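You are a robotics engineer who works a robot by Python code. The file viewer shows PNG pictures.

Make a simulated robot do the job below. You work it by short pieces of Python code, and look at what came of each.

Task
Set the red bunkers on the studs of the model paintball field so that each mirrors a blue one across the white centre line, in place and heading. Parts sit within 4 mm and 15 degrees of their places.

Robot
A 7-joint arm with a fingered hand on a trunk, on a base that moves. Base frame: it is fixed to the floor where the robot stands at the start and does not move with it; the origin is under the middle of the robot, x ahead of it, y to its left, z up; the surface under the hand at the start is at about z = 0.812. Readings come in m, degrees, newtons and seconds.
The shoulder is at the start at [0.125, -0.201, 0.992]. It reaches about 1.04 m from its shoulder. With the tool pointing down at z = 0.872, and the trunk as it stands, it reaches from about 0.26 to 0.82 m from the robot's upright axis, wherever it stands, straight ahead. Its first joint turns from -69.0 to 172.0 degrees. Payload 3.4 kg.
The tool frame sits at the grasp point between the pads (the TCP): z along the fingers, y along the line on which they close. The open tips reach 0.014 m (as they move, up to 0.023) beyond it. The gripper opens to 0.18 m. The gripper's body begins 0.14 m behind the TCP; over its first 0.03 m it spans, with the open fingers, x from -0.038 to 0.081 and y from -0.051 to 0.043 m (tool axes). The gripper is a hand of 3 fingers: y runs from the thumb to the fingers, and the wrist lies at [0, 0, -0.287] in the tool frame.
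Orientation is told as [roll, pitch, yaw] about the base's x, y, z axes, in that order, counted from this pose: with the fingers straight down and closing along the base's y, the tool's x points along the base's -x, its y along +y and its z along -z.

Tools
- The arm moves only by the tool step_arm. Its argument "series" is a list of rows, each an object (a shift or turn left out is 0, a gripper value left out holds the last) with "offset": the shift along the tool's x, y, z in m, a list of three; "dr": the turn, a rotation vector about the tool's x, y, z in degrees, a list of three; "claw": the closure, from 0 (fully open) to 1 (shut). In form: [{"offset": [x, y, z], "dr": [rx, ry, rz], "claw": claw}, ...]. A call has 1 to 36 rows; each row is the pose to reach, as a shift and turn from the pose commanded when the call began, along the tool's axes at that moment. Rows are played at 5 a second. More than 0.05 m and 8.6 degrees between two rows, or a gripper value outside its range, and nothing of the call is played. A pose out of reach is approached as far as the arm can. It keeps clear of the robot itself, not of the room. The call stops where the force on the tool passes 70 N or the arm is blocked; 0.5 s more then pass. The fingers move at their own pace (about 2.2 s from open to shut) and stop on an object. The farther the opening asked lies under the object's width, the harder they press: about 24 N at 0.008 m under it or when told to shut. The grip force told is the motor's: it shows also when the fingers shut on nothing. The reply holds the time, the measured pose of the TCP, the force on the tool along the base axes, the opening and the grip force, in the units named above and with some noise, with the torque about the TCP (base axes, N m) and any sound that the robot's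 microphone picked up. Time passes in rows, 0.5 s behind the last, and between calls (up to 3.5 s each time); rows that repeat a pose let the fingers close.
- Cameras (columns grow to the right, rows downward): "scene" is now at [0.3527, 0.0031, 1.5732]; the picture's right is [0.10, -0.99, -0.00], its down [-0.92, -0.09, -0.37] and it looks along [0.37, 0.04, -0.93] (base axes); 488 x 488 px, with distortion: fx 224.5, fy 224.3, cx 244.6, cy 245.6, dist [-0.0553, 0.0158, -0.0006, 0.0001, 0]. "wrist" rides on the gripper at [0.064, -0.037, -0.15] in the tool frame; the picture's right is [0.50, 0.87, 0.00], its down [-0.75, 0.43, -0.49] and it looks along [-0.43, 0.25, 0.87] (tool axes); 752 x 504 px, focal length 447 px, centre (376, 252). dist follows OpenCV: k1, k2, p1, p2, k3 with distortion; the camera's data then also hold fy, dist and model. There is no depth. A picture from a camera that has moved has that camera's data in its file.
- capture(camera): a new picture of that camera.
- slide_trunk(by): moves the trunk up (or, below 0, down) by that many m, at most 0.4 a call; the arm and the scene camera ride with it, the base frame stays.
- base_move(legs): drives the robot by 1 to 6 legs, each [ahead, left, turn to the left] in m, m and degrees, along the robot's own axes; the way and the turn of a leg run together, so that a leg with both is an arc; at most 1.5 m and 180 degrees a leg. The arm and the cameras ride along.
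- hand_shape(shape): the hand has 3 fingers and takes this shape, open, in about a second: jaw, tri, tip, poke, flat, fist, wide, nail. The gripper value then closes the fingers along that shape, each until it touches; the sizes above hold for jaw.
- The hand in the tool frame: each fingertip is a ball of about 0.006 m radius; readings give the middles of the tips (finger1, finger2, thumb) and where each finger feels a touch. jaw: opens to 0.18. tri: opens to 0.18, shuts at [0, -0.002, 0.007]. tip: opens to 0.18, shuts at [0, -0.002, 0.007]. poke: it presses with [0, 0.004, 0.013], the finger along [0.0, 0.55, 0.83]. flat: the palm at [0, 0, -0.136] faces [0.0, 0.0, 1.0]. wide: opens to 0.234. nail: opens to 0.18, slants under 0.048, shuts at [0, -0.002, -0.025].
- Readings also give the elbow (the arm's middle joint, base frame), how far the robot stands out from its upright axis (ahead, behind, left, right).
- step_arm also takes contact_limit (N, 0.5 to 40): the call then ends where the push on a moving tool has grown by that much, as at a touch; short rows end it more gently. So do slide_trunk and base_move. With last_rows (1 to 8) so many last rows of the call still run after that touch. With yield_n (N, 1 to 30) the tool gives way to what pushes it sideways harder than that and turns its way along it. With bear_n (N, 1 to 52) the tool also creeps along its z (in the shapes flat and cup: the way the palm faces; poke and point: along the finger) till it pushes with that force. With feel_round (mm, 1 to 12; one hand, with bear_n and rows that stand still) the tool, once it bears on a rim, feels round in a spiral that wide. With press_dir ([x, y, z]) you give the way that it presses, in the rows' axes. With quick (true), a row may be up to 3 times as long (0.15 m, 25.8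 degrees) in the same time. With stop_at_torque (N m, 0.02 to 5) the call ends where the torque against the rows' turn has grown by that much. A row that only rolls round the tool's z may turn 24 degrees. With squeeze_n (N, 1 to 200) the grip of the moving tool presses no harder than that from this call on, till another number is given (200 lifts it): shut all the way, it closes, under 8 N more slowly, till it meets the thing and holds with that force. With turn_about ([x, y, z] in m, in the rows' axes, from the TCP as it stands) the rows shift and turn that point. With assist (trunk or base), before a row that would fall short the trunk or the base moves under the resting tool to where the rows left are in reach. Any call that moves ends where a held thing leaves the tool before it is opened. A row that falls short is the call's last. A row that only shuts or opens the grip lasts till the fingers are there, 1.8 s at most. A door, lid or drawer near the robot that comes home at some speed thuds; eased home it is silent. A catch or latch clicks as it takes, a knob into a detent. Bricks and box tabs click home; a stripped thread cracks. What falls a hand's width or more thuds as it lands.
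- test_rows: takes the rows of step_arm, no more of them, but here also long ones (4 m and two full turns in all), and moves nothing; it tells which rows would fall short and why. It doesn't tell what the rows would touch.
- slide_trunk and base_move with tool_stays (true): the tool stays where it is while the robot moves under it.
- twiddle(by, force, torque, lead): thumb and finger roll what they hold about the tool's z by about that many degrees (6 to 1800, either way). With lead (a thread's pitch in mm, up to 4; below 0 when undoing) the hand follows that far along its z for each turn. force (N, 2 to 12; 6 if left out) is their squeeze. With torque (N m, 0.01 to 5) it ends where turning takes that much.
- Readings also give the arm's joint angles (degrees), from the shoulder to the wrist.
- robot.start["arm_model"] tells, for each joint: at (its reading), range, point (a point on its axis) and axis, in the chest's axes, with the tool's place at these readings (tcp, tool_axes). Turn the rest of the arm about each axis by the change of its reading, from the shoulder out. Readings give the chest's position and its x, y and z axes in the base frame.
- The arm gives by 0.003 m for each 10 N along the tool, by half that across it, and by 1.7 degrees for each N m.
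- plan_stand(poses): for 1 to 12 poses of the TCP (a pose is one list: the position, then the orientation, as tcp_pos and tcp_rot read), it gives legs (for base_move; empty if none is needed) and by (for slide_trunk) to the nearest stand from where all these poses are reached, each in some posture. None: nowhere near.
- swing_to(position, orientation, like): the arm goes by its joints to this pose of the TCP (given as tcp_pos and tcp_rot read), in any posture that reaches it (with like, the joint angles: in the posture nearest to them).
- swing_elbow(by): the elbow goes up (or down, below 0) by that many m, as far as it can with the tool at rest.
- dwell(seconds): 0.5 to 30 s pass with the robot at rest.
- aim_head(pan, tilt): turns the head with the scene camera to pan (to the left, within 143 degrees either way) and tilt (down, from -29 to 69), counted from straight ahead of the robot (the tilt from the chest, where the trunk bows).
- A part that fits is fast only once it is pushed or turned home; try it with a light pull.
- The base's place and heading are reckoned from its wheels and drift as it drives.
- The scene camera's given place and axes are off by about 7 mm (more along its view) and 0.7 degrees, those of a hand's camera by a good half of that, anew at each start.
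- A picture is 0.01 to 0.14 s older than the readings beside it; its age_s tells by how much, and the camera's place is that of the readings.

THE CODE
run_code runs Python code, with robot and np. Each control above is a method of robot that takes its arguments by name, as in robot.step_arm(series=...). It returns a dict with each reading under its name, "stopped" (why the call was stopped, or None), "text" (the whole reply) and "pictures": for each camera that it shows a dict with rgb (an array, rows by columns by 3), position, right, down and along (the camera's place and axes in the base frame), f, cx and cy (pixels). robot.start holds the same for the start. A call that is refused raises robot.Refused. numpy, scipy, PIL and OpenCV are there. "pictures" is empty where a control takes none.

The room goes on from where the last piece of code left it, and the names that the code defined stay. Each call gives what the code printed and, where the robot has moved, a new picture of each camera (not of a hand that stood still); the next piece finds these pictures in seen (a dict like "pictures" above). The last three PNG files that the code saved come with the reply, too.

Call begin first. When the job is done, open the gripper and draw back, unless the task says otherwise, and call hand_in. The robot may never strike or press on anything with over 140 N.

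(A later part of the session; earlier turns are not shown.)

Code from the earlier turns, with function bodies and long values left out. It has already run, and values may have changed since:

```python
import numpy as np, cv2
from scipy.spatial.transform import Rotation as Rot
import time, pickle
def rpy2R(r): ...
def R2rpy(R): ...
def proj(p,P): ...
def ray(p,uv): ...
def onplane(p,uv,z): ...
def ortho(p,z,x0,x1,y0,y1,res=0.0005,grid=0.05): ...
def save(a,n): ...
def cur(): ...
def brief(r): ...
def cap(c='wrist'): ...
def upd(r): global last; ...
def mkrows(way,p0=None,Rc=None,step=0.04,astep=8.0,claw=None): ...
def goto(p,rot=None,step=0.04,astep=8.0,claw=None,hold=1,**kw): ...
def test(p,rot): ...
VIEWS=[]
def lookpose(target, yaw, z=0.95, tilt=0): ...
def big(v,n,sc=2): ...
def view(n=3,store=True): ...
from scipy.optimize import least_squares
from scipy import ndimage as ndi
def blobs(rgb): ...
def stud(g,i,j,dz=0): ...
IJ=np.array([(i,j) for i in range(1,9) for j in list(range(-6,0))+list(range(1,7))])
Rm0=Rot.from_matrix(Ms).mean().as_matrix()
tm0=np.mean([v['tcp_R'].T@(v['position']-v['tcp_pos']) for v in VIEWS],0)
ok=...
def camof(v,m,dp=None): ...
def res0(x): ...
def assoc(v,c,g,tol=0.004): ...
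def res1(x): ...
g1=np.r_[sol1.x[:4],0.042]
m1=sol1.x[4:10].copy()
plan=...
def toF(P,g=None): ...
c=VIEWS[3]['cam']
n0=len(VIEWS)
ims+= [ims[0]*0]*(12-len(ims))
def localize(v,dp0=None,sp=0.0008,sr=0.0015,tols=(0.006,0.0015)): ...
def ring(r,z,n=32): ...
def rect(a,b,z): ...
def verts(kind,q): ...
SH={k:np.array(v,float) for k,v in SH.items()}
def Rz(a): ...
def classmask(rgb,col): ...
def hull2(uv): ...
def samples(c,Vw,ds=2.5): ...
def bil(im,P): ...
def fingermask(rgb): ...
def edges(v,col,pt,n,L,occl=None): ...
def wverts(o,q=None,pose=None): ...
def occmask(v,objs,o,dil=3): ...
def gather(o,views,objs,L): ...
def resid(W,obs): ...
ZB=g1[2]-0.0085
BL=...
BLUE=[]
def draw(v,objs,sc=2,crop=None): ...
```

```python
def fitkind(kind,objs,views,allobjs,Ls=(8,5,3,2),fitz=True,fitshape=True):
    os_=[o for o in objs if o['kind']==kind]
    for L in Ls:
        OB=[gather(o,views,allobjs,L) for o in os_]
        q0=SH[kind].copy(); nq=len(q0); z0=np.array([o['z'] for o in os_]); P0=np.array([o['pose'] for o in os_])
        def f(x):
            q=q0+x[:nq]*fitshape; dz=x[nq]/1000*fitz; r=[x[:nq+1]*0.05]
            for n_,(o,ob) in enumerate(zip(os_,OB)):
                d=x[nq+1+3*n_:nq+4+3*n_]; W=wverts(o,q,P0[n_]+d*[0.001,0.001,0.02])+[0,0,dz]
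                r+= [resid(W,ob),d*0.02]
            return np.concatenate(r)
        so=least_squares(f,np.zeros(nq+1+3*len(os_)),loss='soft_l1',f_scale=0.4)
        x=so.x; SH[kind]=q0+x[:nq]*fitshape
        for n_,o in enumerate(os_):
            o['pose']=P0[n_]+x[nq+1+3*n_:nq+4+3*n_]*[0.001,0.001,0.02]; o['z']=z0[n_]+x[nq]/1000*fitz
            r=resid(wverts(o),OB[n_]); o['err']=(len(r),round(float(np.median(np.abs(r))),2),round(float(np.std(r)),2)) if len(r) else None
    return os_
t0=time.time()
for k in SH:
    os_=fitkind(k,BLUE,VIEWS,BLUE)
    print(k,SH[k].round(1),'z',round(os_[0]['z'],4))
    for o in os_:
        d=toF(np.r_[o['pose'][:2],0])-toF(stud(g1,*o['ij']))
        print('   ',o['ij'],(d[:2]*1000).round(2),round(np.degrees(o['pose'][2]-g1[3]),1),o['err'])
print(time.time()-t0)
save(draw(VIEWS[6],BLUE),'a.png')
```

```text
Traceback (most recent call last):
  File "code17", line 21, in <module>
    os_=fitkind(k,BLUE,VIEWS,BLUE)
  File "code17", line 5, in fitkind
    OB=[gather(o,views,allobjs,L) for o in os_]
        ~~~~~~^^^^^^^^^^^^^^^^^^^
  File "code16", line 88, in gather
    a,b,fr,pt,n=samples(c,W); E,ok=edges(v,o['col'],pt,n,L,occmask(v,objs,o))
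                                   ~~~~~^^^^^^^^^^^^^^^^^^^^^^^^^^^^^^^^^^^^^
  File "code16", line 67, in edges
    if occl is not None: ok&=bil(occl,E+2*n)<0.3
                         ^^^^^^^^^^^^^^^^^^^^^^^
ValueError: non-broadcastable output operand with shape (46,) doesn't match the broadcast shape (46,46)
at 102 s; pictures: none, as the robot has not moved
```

```python
def bil(im,P):
    one=P.ndim==2
    if one: P=P[:,None]
    o=cv2.remap(im,P[...,0].astype(np.float32),P[...,1].astype(np.float32),cv2.INTER_LINEAR,borderMode=cv2.BORDER_REPLICATE)
    return o[:,0] if one else o
t0=time.time()
for k in SH:
    os_=fitkind(k,BLUE,VIEWS,BLUE)
    print(k,SH[k].round(1),'z',round(os_[0]['z'],4))
    for o in os_:
        d=toF(np.r_[o['pose'][:2],0])-toF(stud(g1,*o['ij']))
        print('   ',o['ij'],(d[:2]*1000).round(2),round(np.degrees(o['pose'][2]-g1[3]),1),o['err'])
print(time.time()-t0)
save(draw(VIEWS[6],BLUE),'a.png')
```

```text
can [13.7 44.6] z 0.8146
    (2, 6) [ 0.33 -0.22] -6.7 (223, 0.3, 0.44)
    (5, 4) [ 0.33 -0.12] -2.2 (422, 0.24, 0.47)
    (7, 6) [ 0.27 -0.02] 4.2 (476, 0.28, 0.48)
cone [13.5 10.3  3.3 49.3] z 0.8151
    (2, 1) [ 0.04 -0.06] -25.2 (516, 0.31, 0.91)
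    (7, 2) [ 0.13 -0.09] 1.8 (851, 0.21, 0.43)
dor [20.8 10.7 18.1 11.9  2.6 38.9 -0.2] z 0.8143
    (8, 1) [0.18 0.07] 90.2 (842, 0.27, 0.74)
    (8, 3) [ 0.18 -0.39] -89.5 (705, 0.27, 0.57)
    (8, 5) [0.01 0.18] 90.4 (562, 0.3, 0.62)
tem [13.1 29.8  4.5 45.1] z 0.8146
    (3, 5) [ 0.16 -0.24] -0.3 (366, 0.32, 0.6)
    (6, 3) [ 0.17 -0.17] 0.5 (890, 0.31, 0.56)
brick [17.6  8.6 27.3] z 0.8144
    (4, 3) [ 0.38 -0.31] 90.7 (458, 0.31, 0.83)
    (6, 5) [ 0.25 -0.22] 0.4 (540, 0.25, 0.64)
log [35.6  7.8 14.4 21.1] z 0.8131
    (1, 1.5) [-0.35 -0.21] 90.1 (572, 0.42, 1.02)
    (1, 3.5) [-0.12 -0.39] 90.6 (527, 0.51, 0.88)
    (4.5, 6) [0.32 0.26] -0.3 (532, 0.27, 1.16)
lw [34.6 10.8  9.8 34.7 14.8] z 0.8167
    (3, 2.5) [ 0.3  -0.24] 90.1 (826, 0.37, 1.04)
    (5.5, 1) [ 0.31 -0.22] -0.0 (1347, 0.32, 1.02)
sw [13.6 11.7 11.  29.1  5.5] z 0.8146
    (1, 5) [ 0.47 -0.36] -89.9 (220, 0.27, 0.51)
    (3, 4) [ 0.27 -0.13] -0.1 (315, 0.24, 0.66)
    (7, 4) [ 0.27 -0.25] 90.3 (686, 0.29, 0.64)
12.283419609069824
at 102 s; pictures: a.png
```

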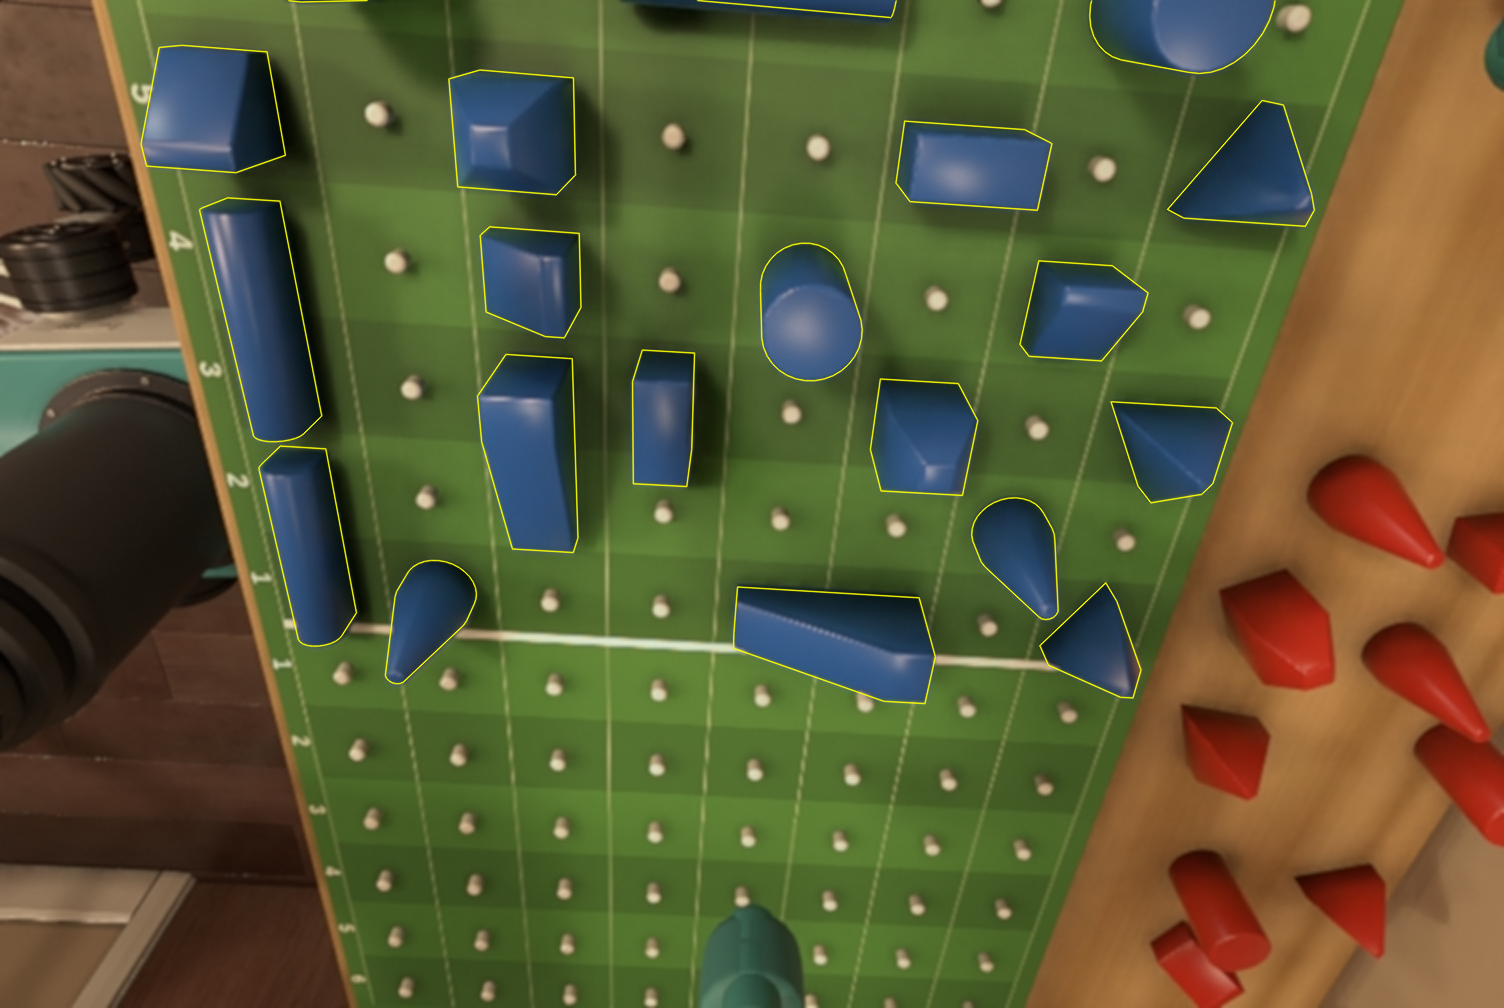

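```python
def fromF(P,g=None):
    g=g1 if g is None else g
    P=np.asarray(P,float); c,s_=np.cos(g[3]),np.sin(g[3])
    return np.stack([g[0]+c*P[...,0]-s_*P[...,1],g[1]+s_*P[...,0]+c*P[...,1],P[...,2]],-1)
zs=np.arange(0.808,0.818,0.0005); dus=np.arange(-0.001,0.0011,0.00025); sc=np.zeros((len(zs),len(dus)))
U,Vv=np.meshgrid(np.arange(-3,4)*0.042,np.linspace(-0.24,-0.01,150))
for v in VIEWS:
    im=v['rgb'][...,2].astype(np.float32)
    for a,z in enumerate(zs):
        for b,du in enumerate(dus):
            uv=proj(v['cam'],fromF(np.stack([U+du,Vv,U*0+z],-1)))
            if a==0 and b==0: ok=(uv[...,0]>20)&(uv[...,0]<730)&(uv[...,1]>20)&(uv[...,1]<480)
            sc[a,b]+=(bil(im,uv)*ok).sum()
a,b=np.unravel_index(sc.argmax(),sc.shape); print(zs[a],dus[b],(sc[:,b]/sc.max()).round(3))
ZB=zs[a]
RD=[('log',0.345,-0.205),('log',0.445,-0.215),('log',0.635,-0.16),('lw',0.535,-0.222),('lw',0.615,-0.222),('tem',0.635,-0.27),('tem',0.715,0.145),('sw',0.705,-0.162),('sw',0.735,-0.07),('sw',0.735,0.365),('dor',0.76,-0.262),('dor',0.795,-0.025),('dor',0.71,0.075),('can',0.725,-0.012),('can',0.815,0.07),('can',0.80,0.262),('cone',0.775,0.122),('cone',0.73,0.198),('brick',0.795,0.178),('brick',0.785,0.315)]
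ZT=ZB-0.007
RED=[{'kind':k,'col':'r','pose':np.array([x,y,0.]),'z':ZT,'id':n} for n,(k,x,y) in enumerate(RD)]
# voxel carving for start values
xs=np.arange(0.30,0.86,0.002); ys=np.arange(-0.32,0.42,0.002); X,Y=np.meshgrid(xs,ys,indexing='ij')
cnt=np.zeros(X.shape); hit=np.zeros(X.shape)
for v in VIEWS:
    mk=classmask(v['rgb'],'r').astype(np.float32); P=np.stack([X,Y,X*0+ZT+0.006],-1); uv=proj(v['cam'],P)
    ok=(uv[...,0]>0)&(uv[...,0]<751)&(uv[...,1]>0)&(uv[...,1]<450)&(((P-v['cam']['position'])@v['cam']['along'])>0.05)
    cnt+=ok; hit+=ok*bil(mk,uv)
occ=(hit/np.maximum(cnt,1)>0.75)&(cnt>=3)
lab,n=ndi.label(occ)
for o in RED:
    best=None
    for l in range(1,n+1):
        Q=np.c_[X[lab==l],Y[lab==l]]
        if len(Q)<30: continue
        d=np.linalg.norm(Q.mean(0)-o['pose'][:2])
        if best is None or d<best[0]: best=(d,Q)
    Q=best[1]; w,E=np.linalg.eigh(np.cov(Q.T)); o['pose']=np.r_[Q.mean(0),np.arctan2(E[1,1],E[0,1])]; print(o['kind'],round(best[0],3),len(Q),o['pose'].round(3))
save(cv2.resize((255*hit/np.maximum(cnt,1))[::-1,::-1].astype(np.uint8),None,fx=3,fy=3),'a.png')
```

```text
0.8134999999999994 0.0 [0.761 0.77  0.78  0.793 0.81  0.831 0.858 0.891 0.925 0.958 0.986 1.
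 0.991 0.965 0.931 0.895 0.86  0.83  0.807 0.788]
log 0.019 298 [ 0.356 -0.189  1.479]
log 0.003 287 [ 0.447 -0.212  1.779]
log 0.016 299 [ 0.644 -0.173 -3.019]
lw 0.014 362 [ 0.542 -0.234  1.119]
lw 0.015 293 [ 0.625 -0.234  2.877]
tem 0.021 210 [ 0.644 -0.289  2.256]
tem 0.009 137 [ 0.724  0.144 -2.899]
sw 0.013 117 [ 0.715 -0.17   2.287]
sw 0.009 189 [ 0.742 -0.075  2.599]
sw 0.01 184 [0.743 0.372 1.17 ]
dor 0.019 199 [ 0.774 -0.275  2.619]
dor 0.013 140 [ 0.807 -0.03   3.026]
dor 0.006 102 [0.716 0.074 2.209]
can 0.012 93 [ 0.736 -0.017  2.843]
can 0.016 126 [0.83  0.065 3.129]
can 0.022 190 [ 0.822  0.265 -2.847]
cone 0.01 118 [ 0.785  0.119 -2.968]
cone 0.01 115 [ 0.739  0.196 -2.902]
brick 0.011 125 [ 0.806  0.177 -2.925]
brick 0.014 222 [0.798 0.32  0.822]
at 102 s; pictures: a.png
```

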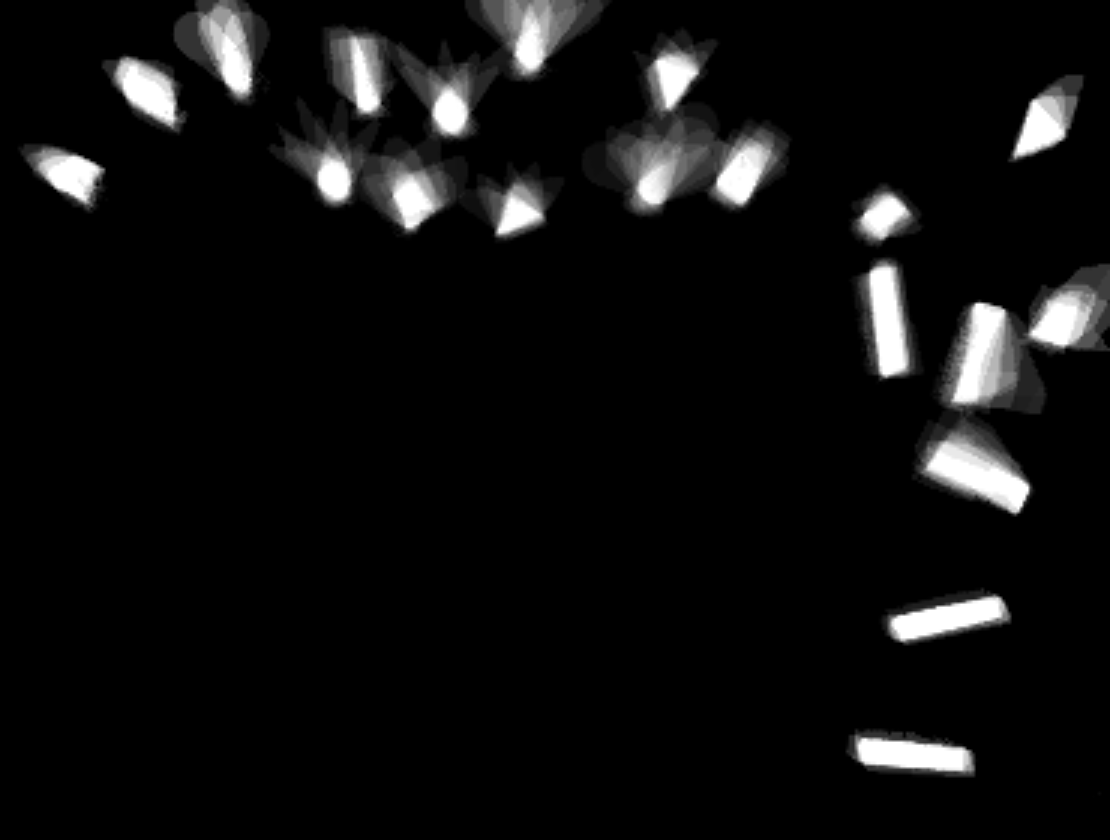

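```python
SYM={'can':None,'cone':None,'dor':120,'tem':90,'brick':180,'log':180,'lw':360,'sw':360}
def fitpose(o,views,allobjs,Ls=(10,6,3,2),fitz=False):
    for L in Ls:
        ob=gather(o,views,allobjs,L); P0=o['pose'].copy()
        if not ob: o['err']=None; return 0
        f=lambda x: np.r_[resid(wverts(o,None,P0+x[:3]*[0.001,0.001,0.02*(SYM[o['kind']] is not None)])+[0,0,x[3]*0.001*fitz],ob),x*0.02]
        so=least_squares(f,np.zeros(4),loss='soft_l1',f_scale=0.5); x=so.x
        o['pose']=P0+x[:3]*[0.001,0.001,0.02*(SYM[o['kind']] is not None)]; o['z']+=x[3]*0.001*fitz
    r=so.fun[:-4]; o['err']=(len(r),round(float(np.median(np.abs(r))),2),round(float(np.std(r)),2))
    return float(np.sum(np.abs(r)<0.8))
t0=time.time()
for o in RED:
    k=o['kind']; p0=o['pose'].copy()
    hs={'can':[0],'cone':[0],'dor':[0,30,60,90],'tem':[0,30,60],'brick':[0,45,90,135],'log':[0],'lw':[0,180],'sw':list(range(0,360,45))}[k]
    out=[]
    for h in hs:
        o['pose']=p0+[0,0,np.radians(h)]; sc_=fitpose(o,VIEWS,[],(10,10,6,3,2)); out.append((sc_,o['pose'].copy(),o['err']))
    out.sort(key=lambda a:-a[0]); o['pose']=out[0][1]
    print(o['id'],k,o['pose'][:2].round(4),round(np.degrees(o['pose'][2]),1),out[0][2],[int(a[0]) for a in out])
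print(time.time()-t0)
SHB={k:v.copy() for k,v in SH.items()}
for k in SH:
    os_=fitkind(k,RED,VIEWS,RED+BLUE,Ls=(4,3,2))
    print(k,SH[k].round(1),SHB[k].round(1),'z',round(os_[0]['z'],4),[o['err'] for o in os_])
save(draw(VIEWS[16],RED),'a.png');save(draw(VIEWS[23],RED),'b.png')
```

```text
0 log [ 0.3552 -0.1879] 84.9 (267, 0.93, 1.39) [116]
1 log [ 0.4463 -0.2111] 101.5 (360, 0.65, 1.33) [210]
2 log [ 0.6439 -0.1722] -172.7 (420, 0.93, 1.65) [196]
3 lw [ 0.5405 -0.2322] 62.8 (528, 0.79, 1.14) [268, 123]
4 lw [ 0.6218 -0.2326] 165.4 (385, 0.76, 1.21) [202, 99]
5 tem [ 0.6426 -0.2819] 160.2 (230, 0.61, 1.19) [129, 129, 129]
6 tem [0.722  0.1413] -156.8 (110, 0.25, 1.2) [80, 65, 64]
7 sw [ 0.7162 -0.1678] 152.5 (141, 0.72, 1.3) [79, 76, 70, 65, 50, 45, 41, 40]
8 sw [ 0.7393 -0.0734] 324.0 (387, 0.94, 1.49) [173, 169, 167, 124, 114, 110, 68, 60]
9 sw [0.7378 0.3634] 150.9 (236, 0.71, 0.9) [138, 137, 134, 84, 78, 60, 58, 52]
10 dor [ 0.7698 -0.2734] 134.7 (184, 0.34, 1.15) [140, 115, 113, 65]
11 dor [ 0.8016 -0.0285] 173.3 (242, 0.51, 1.13) [150, 126, 110, 50]
12 dor [0.7173 0.0781] 144.3 (381, 0.6, 1.22) [224, 223, 199, 98]
13 can [ 0.7343 -0.018 ] 162.9 (326, 0.39, 1.39) [236]
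14 can [0.8256 0.0639] 179.3 (281, 0.36, 1.07) [212]
15 can [0.8111 0.2594] -163.1 (202, 0.28, 0.99) [163]
16 cone [0.7846 0.1171] -170.0 (307, 0.47, 1.32) [184]
17 cone [0.7393 0.1942] -166.3 (272, 0.47, 1.02) [183]
18 brick [0.805  0.1748] -173.5 (264, 0.4, 1.31) [179, 174, 173, 82]
19 brick [0.7898 0.3159] 60.3 (135, 0.55, 0.91) [83, 80, 52, 49]
15.362579822540283
can [13.6 45. ] [13.7 44.6] z 0.8018 [(487, 0.16, 0.38), (394, 0.16, 0.26), (312, 0.15, 0.27)]
cone [13.4  5.8  3.2 45. ] [13.5 10.3  3.3 49.3] z 0.8073 [(544, 0.2, 0.96), (532, 0.21, 0.89)]
dor [20.3 10.5 16.7  8.4  3.  32.9 -1. ] [20.8 10.7 18.1 11.9  2.6 38.9 -0.2] z 0.8075 [(294, 0.67, 1.18), (387, 0.76, 1.4), (529, 0.46, 1.23)]
tem [12.9 20.5  5.2 35.8] [13.1 29.8  4.5 45.1] z 0.811 [(325, 0.42, 0.94), (448, 0.24, 0.52)]
brick [17.4  8.5 27.2] [17.6  8.6 27.3] z 0.8016 [(388, 0.14, 0.29), (224, 0.14, 0.29)]
log [35.6  8.2  3.8 11.2] [35.6  7.8 14.4 21.1] z 0.8112 [(407, 0.44, 0.74), (548, 0.28, 0.83), (912, 0.32, 0.75)]
lw [34.5 10.7 11.4 36.4 15.1] [34.6 10.8  9.8 34.7 14.8] z 0.8028 [(689, 0.21, 0.62), (516, 0.21, 0.72)]
sw [13.8 11.2 10.2 28.2  7.7] [13.6 11.7 11.  29.1  5.5] z 0.803 [(227, 0.42, 0.98), (621, 0.37, 1.17), (242, 0.28, 0.57)]
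at 102 s; pictures: a.png, b.png
```

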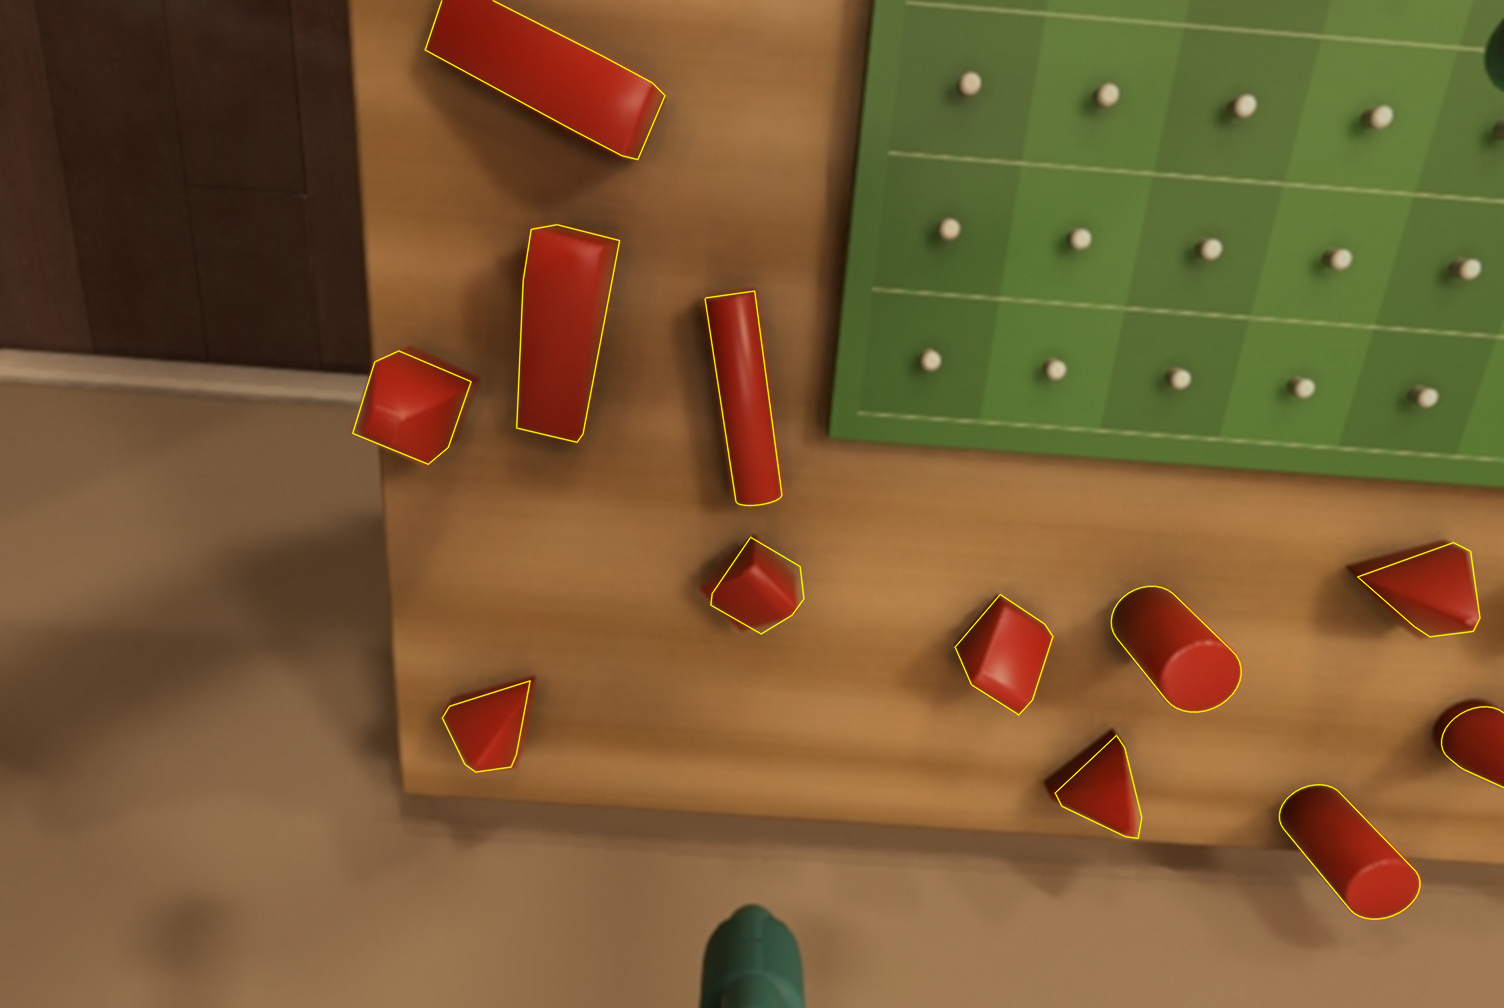

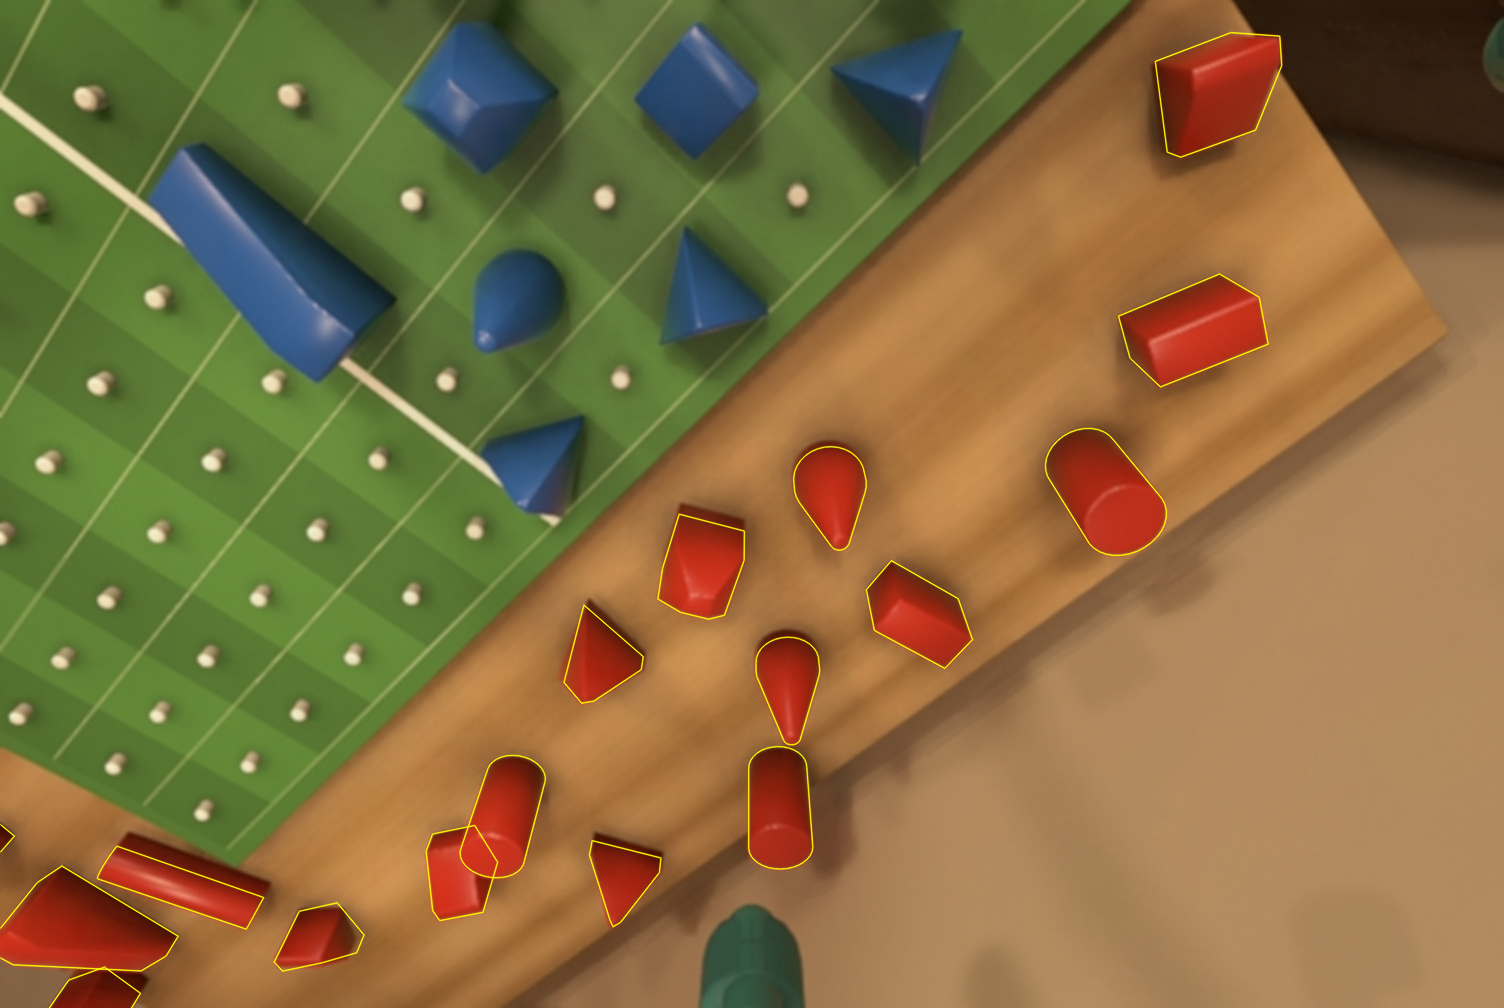

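```python
ZB=0.8135; ZT=0.8015
SH={k:v.copy() for k,v in SHB.items()}
SH['lw']=np.array([34.5,10.7,12,37.5,15.]); SH['log']=np.array([35.6,8.2,12.5,20.7])
for o in BLUE: o['z']=ZB
for k in SH: fitkind(k,BLUE,VIEWS,BLUE,Ls=(3,2),fitz=False)
SHB={k:v.copy() for k,v in SH.items()}
for o in RED:
    o['z']=ZT
    k=o['kind']; p0=o['pose'].copy()
    hs={'can':[0],'cone':[0],'dor':[0,30,60,90],'tem':[0,30,60],'brick':[0,90],'log':[0],'lw':[0,180],'sw':list(range(0,360,45))}[k]
    out=[]
    for h in hs:
        o['pose']=p0+[0,0,np.radians(h)]; sc_=fitpose(o,VIEWS,[],(10,10,6,3,2)); out.append((sc_,o['pose'].copy(),o['err']))
    out.sort(key=lambda a:-a[0]); o['pose']=out[0][1]
    print(o['id'],k,o['pose'][:2].round(4),round(np.degrees(o['pose'][2])%360,1),out[0][2],[int(a[0]) for a in out])
for k in SH:
    os_=fitkind(k,RED,VIEWS,RED+BLUE,Ls=(4,3,2),fitz=False)
    print(k,SH[k].round(1),SHB[k].round(1),[o['err'] for o in os_])
save(draw(VIEWS[16],RED),'a.png')
```

```text
0 log [ 0.356  -0.1891] 85.6 (281, 0.3, 0.49) [273]
1 log [ 0.4469 -0.2128] 102.3 (405, 0.29, 0.41) [370]
2 log [ 0.6438 -0.1728] 187.2 (638, 0.19, 0.37) [601]
3 lw [ 0.5407 -0.2326] 62.8 (571, 0.23, 0.33) [562, 90]
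4 lw [ 0.6219 -0.2332] 165.5 (455, 0.26, 0.37) [435, 67]
5 tem [ 0.6434 -0.2846] 154.1 (256, 0.27, 0.53) [232, 232, 232]
6 tem [0.7212 0.1417] 202.0 (328, 0.27, 0.42) [301, 301, 301]
7 sw [ 0.7153 -0.173 ] 129.6 (215, 0.27, 0.44) [203, 203, 116, 105, 71, 70, 56, 50]
8 sw [ 0.741  -0.0751] 324.5 (473, 0.32, 0.78) [416, 411, 406, 171, 155, 142, 135, 82]
9 sw [0.7402 0.3655] 150.2 (233, 0.33, 0.56) [208, 208, 207, 116, 71, 61, 50, 44]
10 dor [ 0.7726 -0.2729] 135.7 (174, 0.24, 0.38) [156, 156, 151, 85]
11 dor [ 0.8041 -0.0309] 165.3 (317, 0.28, 0.44) [293, 291, 286, 51]
12 dor [0.7174 0.0736] 250.7 (315, 0.41, 1.04) [239, 222, 220, 220]
13 can [ 0.7343 -0.0181] 162.2 (486, 0.29, 0.36) [475]
14 can [0.8257 0.0639] 175.7 (374, 0.23, 0.29) [367]
15 can [0.811  0.2594] 192.0 (287, 0.21, 0.29) [279]
16 cone [0.7851 0.118 ] 187.1 (351, 0.18, 0.3) [348]
17 cone [0.74   0.1949] 184.1 (329, 0.21, 0.34) [310]
18 brick [0.8045 0.1745] 186.7 (338, 0.31, 0.38) [315, 66]
19 brick [0.792  0.3164] 64.1 (193, 0.25, 0.39) [184, 165]
can [13.6 45.3] [13.7 45.7] [(480, 0.16, 0.4), (398, 0.17, 0.27), (307, 0.15, 0.26)]
cone [13.3 11.9  3.2 50.8] [13.4 12.5  3.3 51. ] [(400, 0.14, 0.28), (400, 0.16, 0.34)]
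dor [20.5 10.8 17.8 12.1  2.7 39.2 -0.1] [20.7 10.7 17.9 13.   2.6 39.7 -0.1] [(227, 0.16, 0.43), (344, 0.2, 0.47), (357, 0.2, 0.4)]
tem [12.9 29.9  5.2 45.3] [13.1 30.9  4.5 46.1] [(277, 0.29, 0.44), (369, 0.2, 0.32)]
brick [17.3  8.5 27.3] [17.6  8.6 28.2] [(372, 0.13, 0.29), (203, 0.13, 0.28)]
log [35.5  8.3 13.1 20.8] [35.5  8.3 14.  20.9] [(295, 0.27, 0.57), (443, 0.21, 0.53), (645, 0.22, 0.38)]
lw [34.6 10.7 12.5 37.7 15.2] [34.6 10.7 13.2 38.  14.9] [(567, 0.2, 0.31), (441, 0.19, 0.39)]
sw [13.5 11.5 12.  29.5  6.5] [13.6 11.6 12.2 30.1  5.5] [(234, 0.21, 0.42), (517, 0.22, 0.83), (237, 0.37, 0.55)]
at 102 s; pictures: a.png
```

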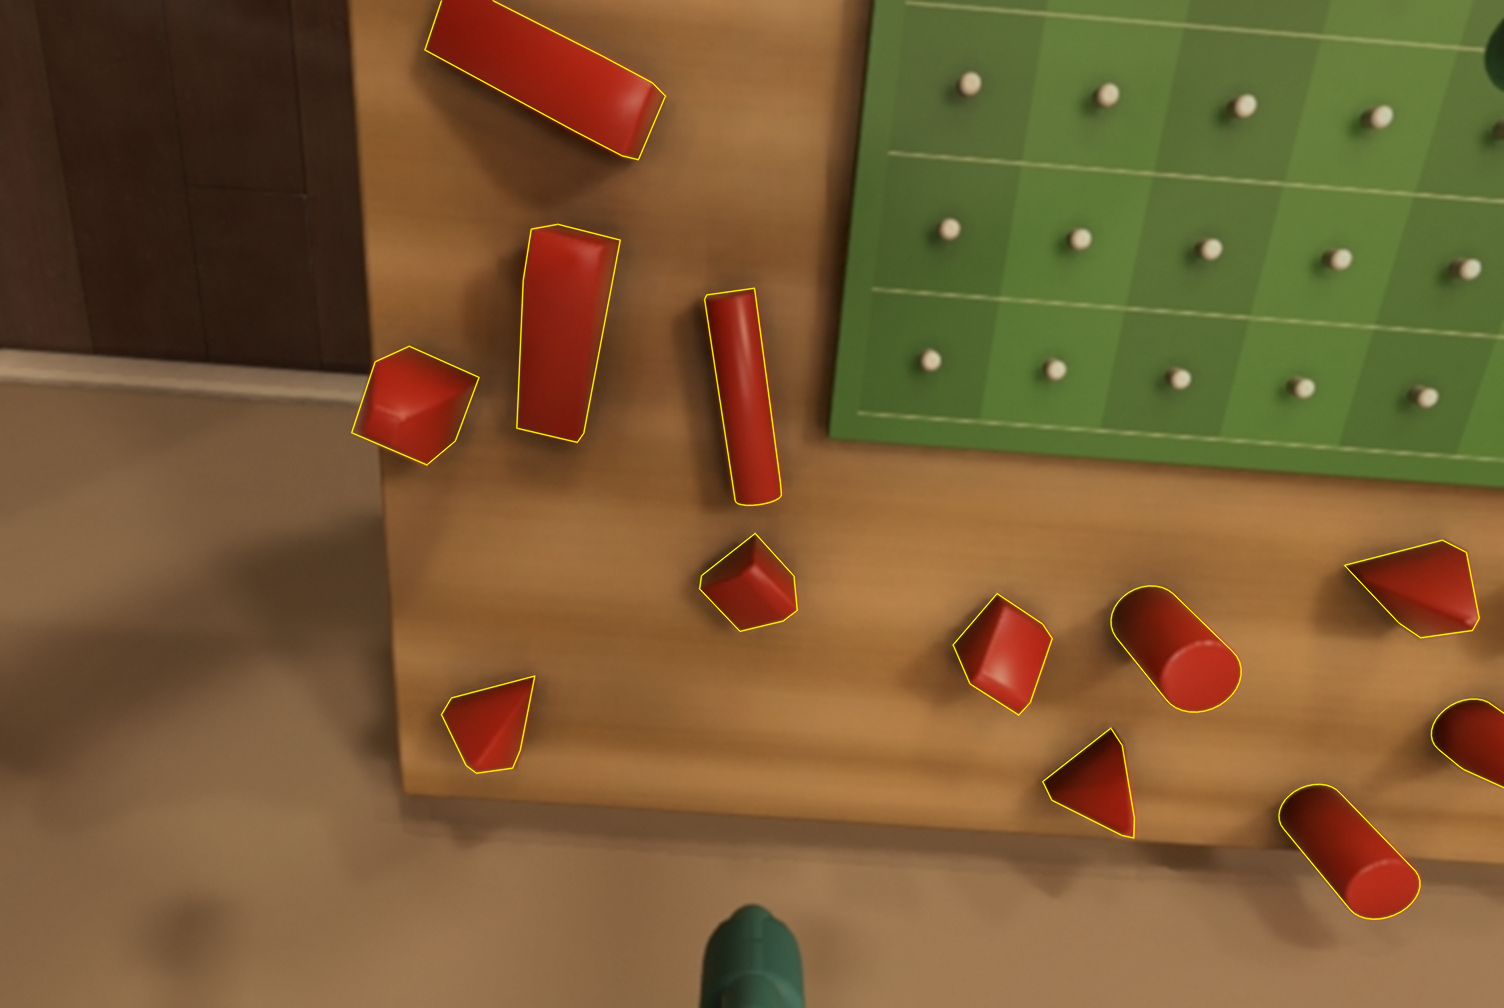

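```python
SH={k:(SH[k]*0.7+SHB[k]*0.3) for k in SH}
SH['dor']=np.array([20.9,10.45,18.1,12.2,2.7,39.2,0])
for o in RED: fitpose(o,VIEWS,RED+BLUE,(3,2))
pickle.dump((RED,BLUE,SH,g1,m1,Rm0,tm0),open('model.pkl','wb'))
for o in RED: print(o['id'],o['kind'],(toF(np.r_[o['pose'][:2],0])[:2]*1000).round(1),round(np.degrees(o['pose'][2]-g1[3])%360,1),o['err'])
r=goto([0.52,0.08,1.08],[0,0,-30]); brief(r)
upd(robot.hand_shape(shape='tip')); r=upd(robot.step_arm(series=[{'claw':0.83}]*3)); print(r['fingertips'])
for p,rot in [([0.52,0.15,1.25],[70,0,0]),([0.52,0.15,1.3],[80,0,0]),([0.55,0.15,1.3],[60,0,0])]:
    print(test(p,rot))
```

```text
0 log [-119.1 -332.9] 90.5 (284, 0.25, 0.44)
1 log [ -26.4 -348.7] 107.2 (414, 0.22, 0.43)
2 log [ 166.4 -292.2] 192.0 (637, 0.2, 0.35)
3 lw [  68.8 -360.6] 67.8 (567, 0.2, 0.31)
4 lw [ 149.8 -354.2] 170.4 (435, 0.2, 0.36)
5 tem [ 175.5 -403.5] 159.2 (274, 0.24, 0.46)
6 tem [217.   27.9] 207.3 (329, 0.19, 0.32)
7 sw [ 237.6 -286.1] 134.6 (218, 0.21, 0.44)
8 sw [ 255.1 -186.5] 329.6 (491, 0.22, 0.79)
9 sw [216.7 252.7] 155.4 (236, 0.35, 0.54)
10 dor [ 303.6 -381.1] 140.4 (177, 0.16, 0.37)
11 dor [ 314.3 -137.1] 170.2 (314, 0.17, 0.39)
12 dor [219.2 -39.5] 261.0 (319, 0.16, 0.4)
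13 can [ 243.5 -130.2] 166.0 (467, 0.2, 0.4)
14 can [327.7 -40.7] 181.6 (383, 0.18, 0.26)
15 can [296.4 152.9] 197.1 (292, 0.16, 0.27)
16 cone [282.5   9.8] 190.3 (361, 0.15, 0.27)
17 cone [231.   82.5] 196.7 (357, 0.15, 0.31)
18 brick [297.4  67.8] 191.5 (354, 0.17, 0.3)
19 brick [272.8 208.4] 69.4 (195, 0.15, 0.31)
t 104.3 pos [0.5191, 0.0798, 1.0802] rot [-0.2, -0.4, -30.0] F [-0.4, -0.2, -0.1] gap 0.2337 ff 0.1 stop None
[[0.0197, 0.0121, 0.0082], [-0.0192, 0.0104, 0.0081], [0.0, -0.0217, 0.0064]]
every row is in reach
fingertips at the last pose, as now bent (base frame): [[0.501, 0.16, 1.258], [0.539, 0.161, 1.258], [0.52, 0.148, 1.227]]
every row is in reach
fingertips at the last pose, as now bent (base frame): [[0.502, 0.159, 1.31], [0.54, 0.159, 1.31], [0.52, 0.152, 1.278]]
every row is in reach
fingertips at the last pose, as now bent (base frame): [[0.531, 0.162, 1.306], [0.569, 0.162, 1.306], [0.55, 0.144, 1.278]]
at 108 s; pictures: scene, wrist
```

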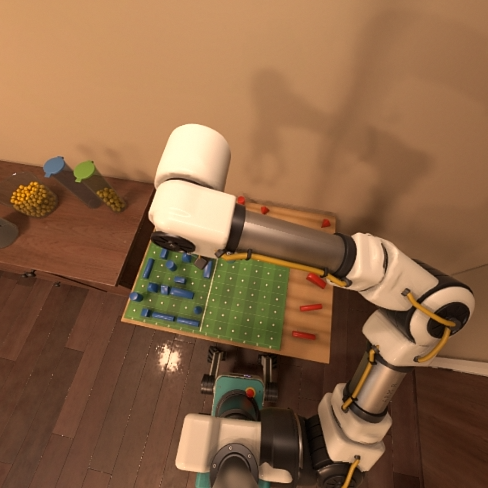

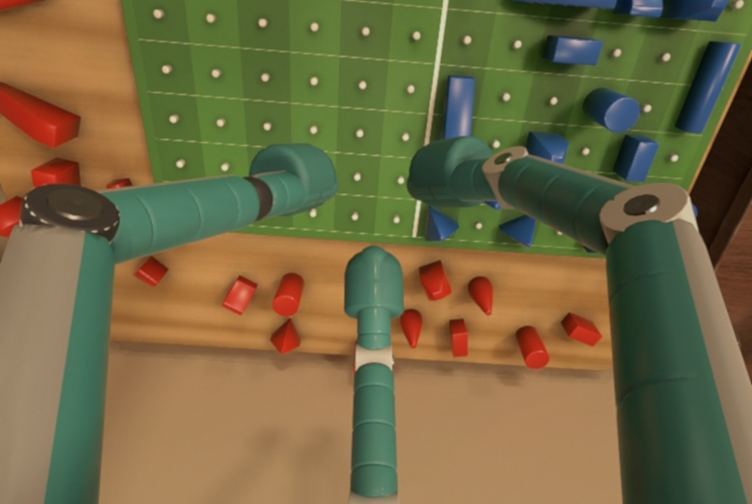

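```python
print(test([0.53,0.10,1.33],[90,50,0]))
r=goto([0.53,0.10,1.2],[45,10,0]); brief(r)
r=goto([0.53,0.10,1.33],[90,50,0]); brief(r); print(r['joint angles'])
r=upd(robot.aim_head(pan=0,tilt=35))
def sview(n=3):
    r=upd(robot.dwell(seconds=0.5)); ps=[cap('scene')[0] for i in range(n)]
    p=dict(ps[0]); p['rgb']=np.mean([q['rgb'].astype(float) for q in ps],0).round().astype(np.uint8); p['tcp_pos'],p['tcp_R']=cur(); p['tips']=np.array(r['fingertips']); return p
def toolortho(p,x=0.0,res=0.0003,ax=0):
    zs=np.arange(-0.36,0.04,res); ys=np.arange(0.13,-0.13,-res); Y,Z=np.meshgrid(ys,zs,indexing='ij')
    P=(np.stack([Y*0+x,Y,Z],-1) if ax==0 else np.stack([Y,Y*0+x,Z],-1))@p['tcp_R'].T+p['tcp_pos']; uv=proj(p,P).astype(np.float32)
    o=np.ascontiguousarray(cv2.remap(p['rgb'],uv[...,0],uv[...,1],cv2.INTER_CUBIC))
    for z in np.arange(-0.36,0.04,0.02):
        c=int(round((z+0.36)/res)); cv2.putText(o,'%d'%round(z*1000),(c-12,12),0,0.4,(255,255,0),1)
        for y in np.arange(-0.12,0.13,0.02):
            r_=int(round((0.13-y)/res)); cv2.circle(o,(c,r_),1,(255,255,0),-1)
            if z<-0.359: cv2.putText(o,'%d'%round(y*1000),(4,r_+4),0,0.4,(255,255,0),1)
    return o
sv=sview(); save(toolortho(sv),'a.png')
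```

```text
every row is in reach
fingertips at the last pose, as now bent (base frame): [[0.527, 0.107, 1.352], [0.551, 0.107, 1.323], [0.514, 0.106, 1.316]]
t 110.2 pos [0.5299, 0.0983, 1.2007] rot [44.9, 10.1, 0.3] F [-0.2, 0.2, -0.1] gap 0.0293 ff 0.0 stop None
t 112.6 pos [0.5312, 0.1012, 1.33] rot [90.5, 50.0, 0.3] F [0.0, -0.2, 0.4] gap 0.0293 ff 0.1 stop None
[131.4, 44.0, -57.5, 108.5, 140.2, -37.1, 38.4]
at 114 s; pictures: scene, wrist, a.png
```

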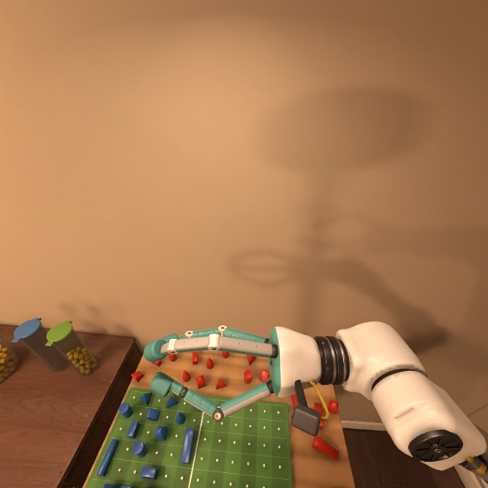

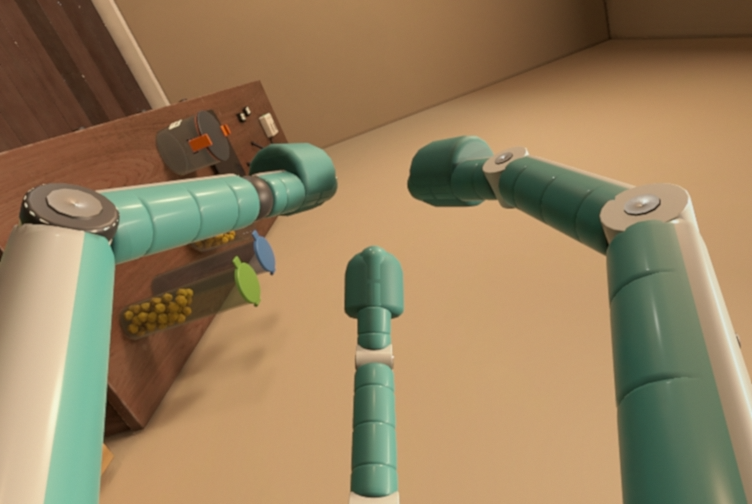

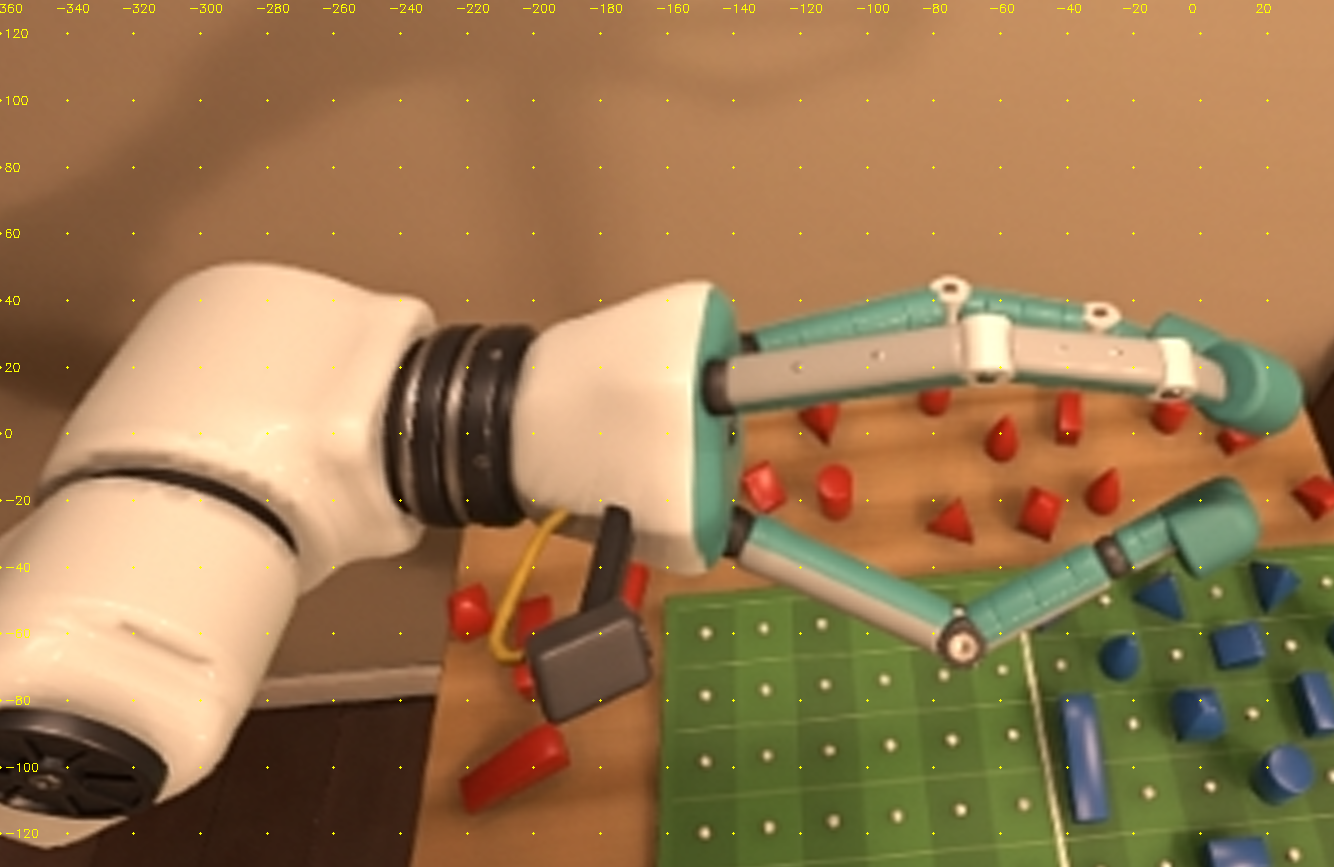

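```python
print(sv['position'],sv['along'])
tp=sv['position']+np.array([0.16,0.0,-0.10]); print(tp,test(tp,[90,32,0]))
r=goto(tp,[90,32,0]); brief(r)
upd(robot.aim_head(pan=0,tilt=25))
def toolortho2(p,res=0.00012,ax=0,x=0):
    zs=np.arange(-0.09,0.03,res); ys=np.arange(0.04,-0.08,-res); Y,Z=np.meshgrid(ys,zs,indexing='ij')
    P=(np.stack([Y*0+x,Y,Z],-1) if ax==0 else np.stack([Y,Y*0+x,Z],-1))@p['tcp_R'].T+p['tcp_pos']; uv=proj(p,P).astype(np.float32)
    o=np.ascontiguousarray(cv2.remap(p['rgb'],uv[...,0],uv[...,1],cv2.INTER_CUBIC))
    for z in np.arange(-0.09,0.03,0.01):
        c=int(round((z+0.09)/res)); cv2.putText(o,'%d'%round(z*1000),(c-12,12),0,0.4,(255,255,0),1)
        for y in np.arange(-0.08,0.04,0.01):
            r_=int(round((0.04-y)/res)); cv2.circle(o,(c,r_),1,(255,255,0),-1)
            if z<-0.089: cv2.putText(o,'%d'%round(y*1000),(4,r_+4),0,0.4,(255,255,0),1)
    t=p['tips'][2]; cv2.circle(o,(int((t[2]+0.09)/res),int((0.04-t[1])/res)),int(0.006/res),(255,0,0),1)
    return o
sv=sview(); print(sv['tips'],sv['tcp_R'].T@(sv['position']-sv['tcp_pos'])); save(toolortho2(sv),'a.png')
hv=view(2,store=False)
```

```text
[ 0.381  -0.0066  1.6247] [ 0.8157  0.003  -0.5784]
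[ 0.541  -0.0066  1.5247] every row is in reach
fingertips at the last pose, as now bent (base frame): [[0.531, 0.002, 1.544], [0.563, 0.002, 1.523], [0.529, 0.001, 1.506]]
t 116.5 pos [0.5427, -0.0054, 1.5247] rot [89.9, 32.2, -0.3] F [0.5, 0.2, 0.1] gap 0.0293 ff 0.0 stop None
[[ 0.0197  0.0121  0.0082]
 [-0.0192  0.0104  0.0081]
 [ 0.     -0.0217  0.0064]] [ 0.2083831   0.01696727 -0.00217596]
at 119 s; pictures: scene, wrist, a.png
```

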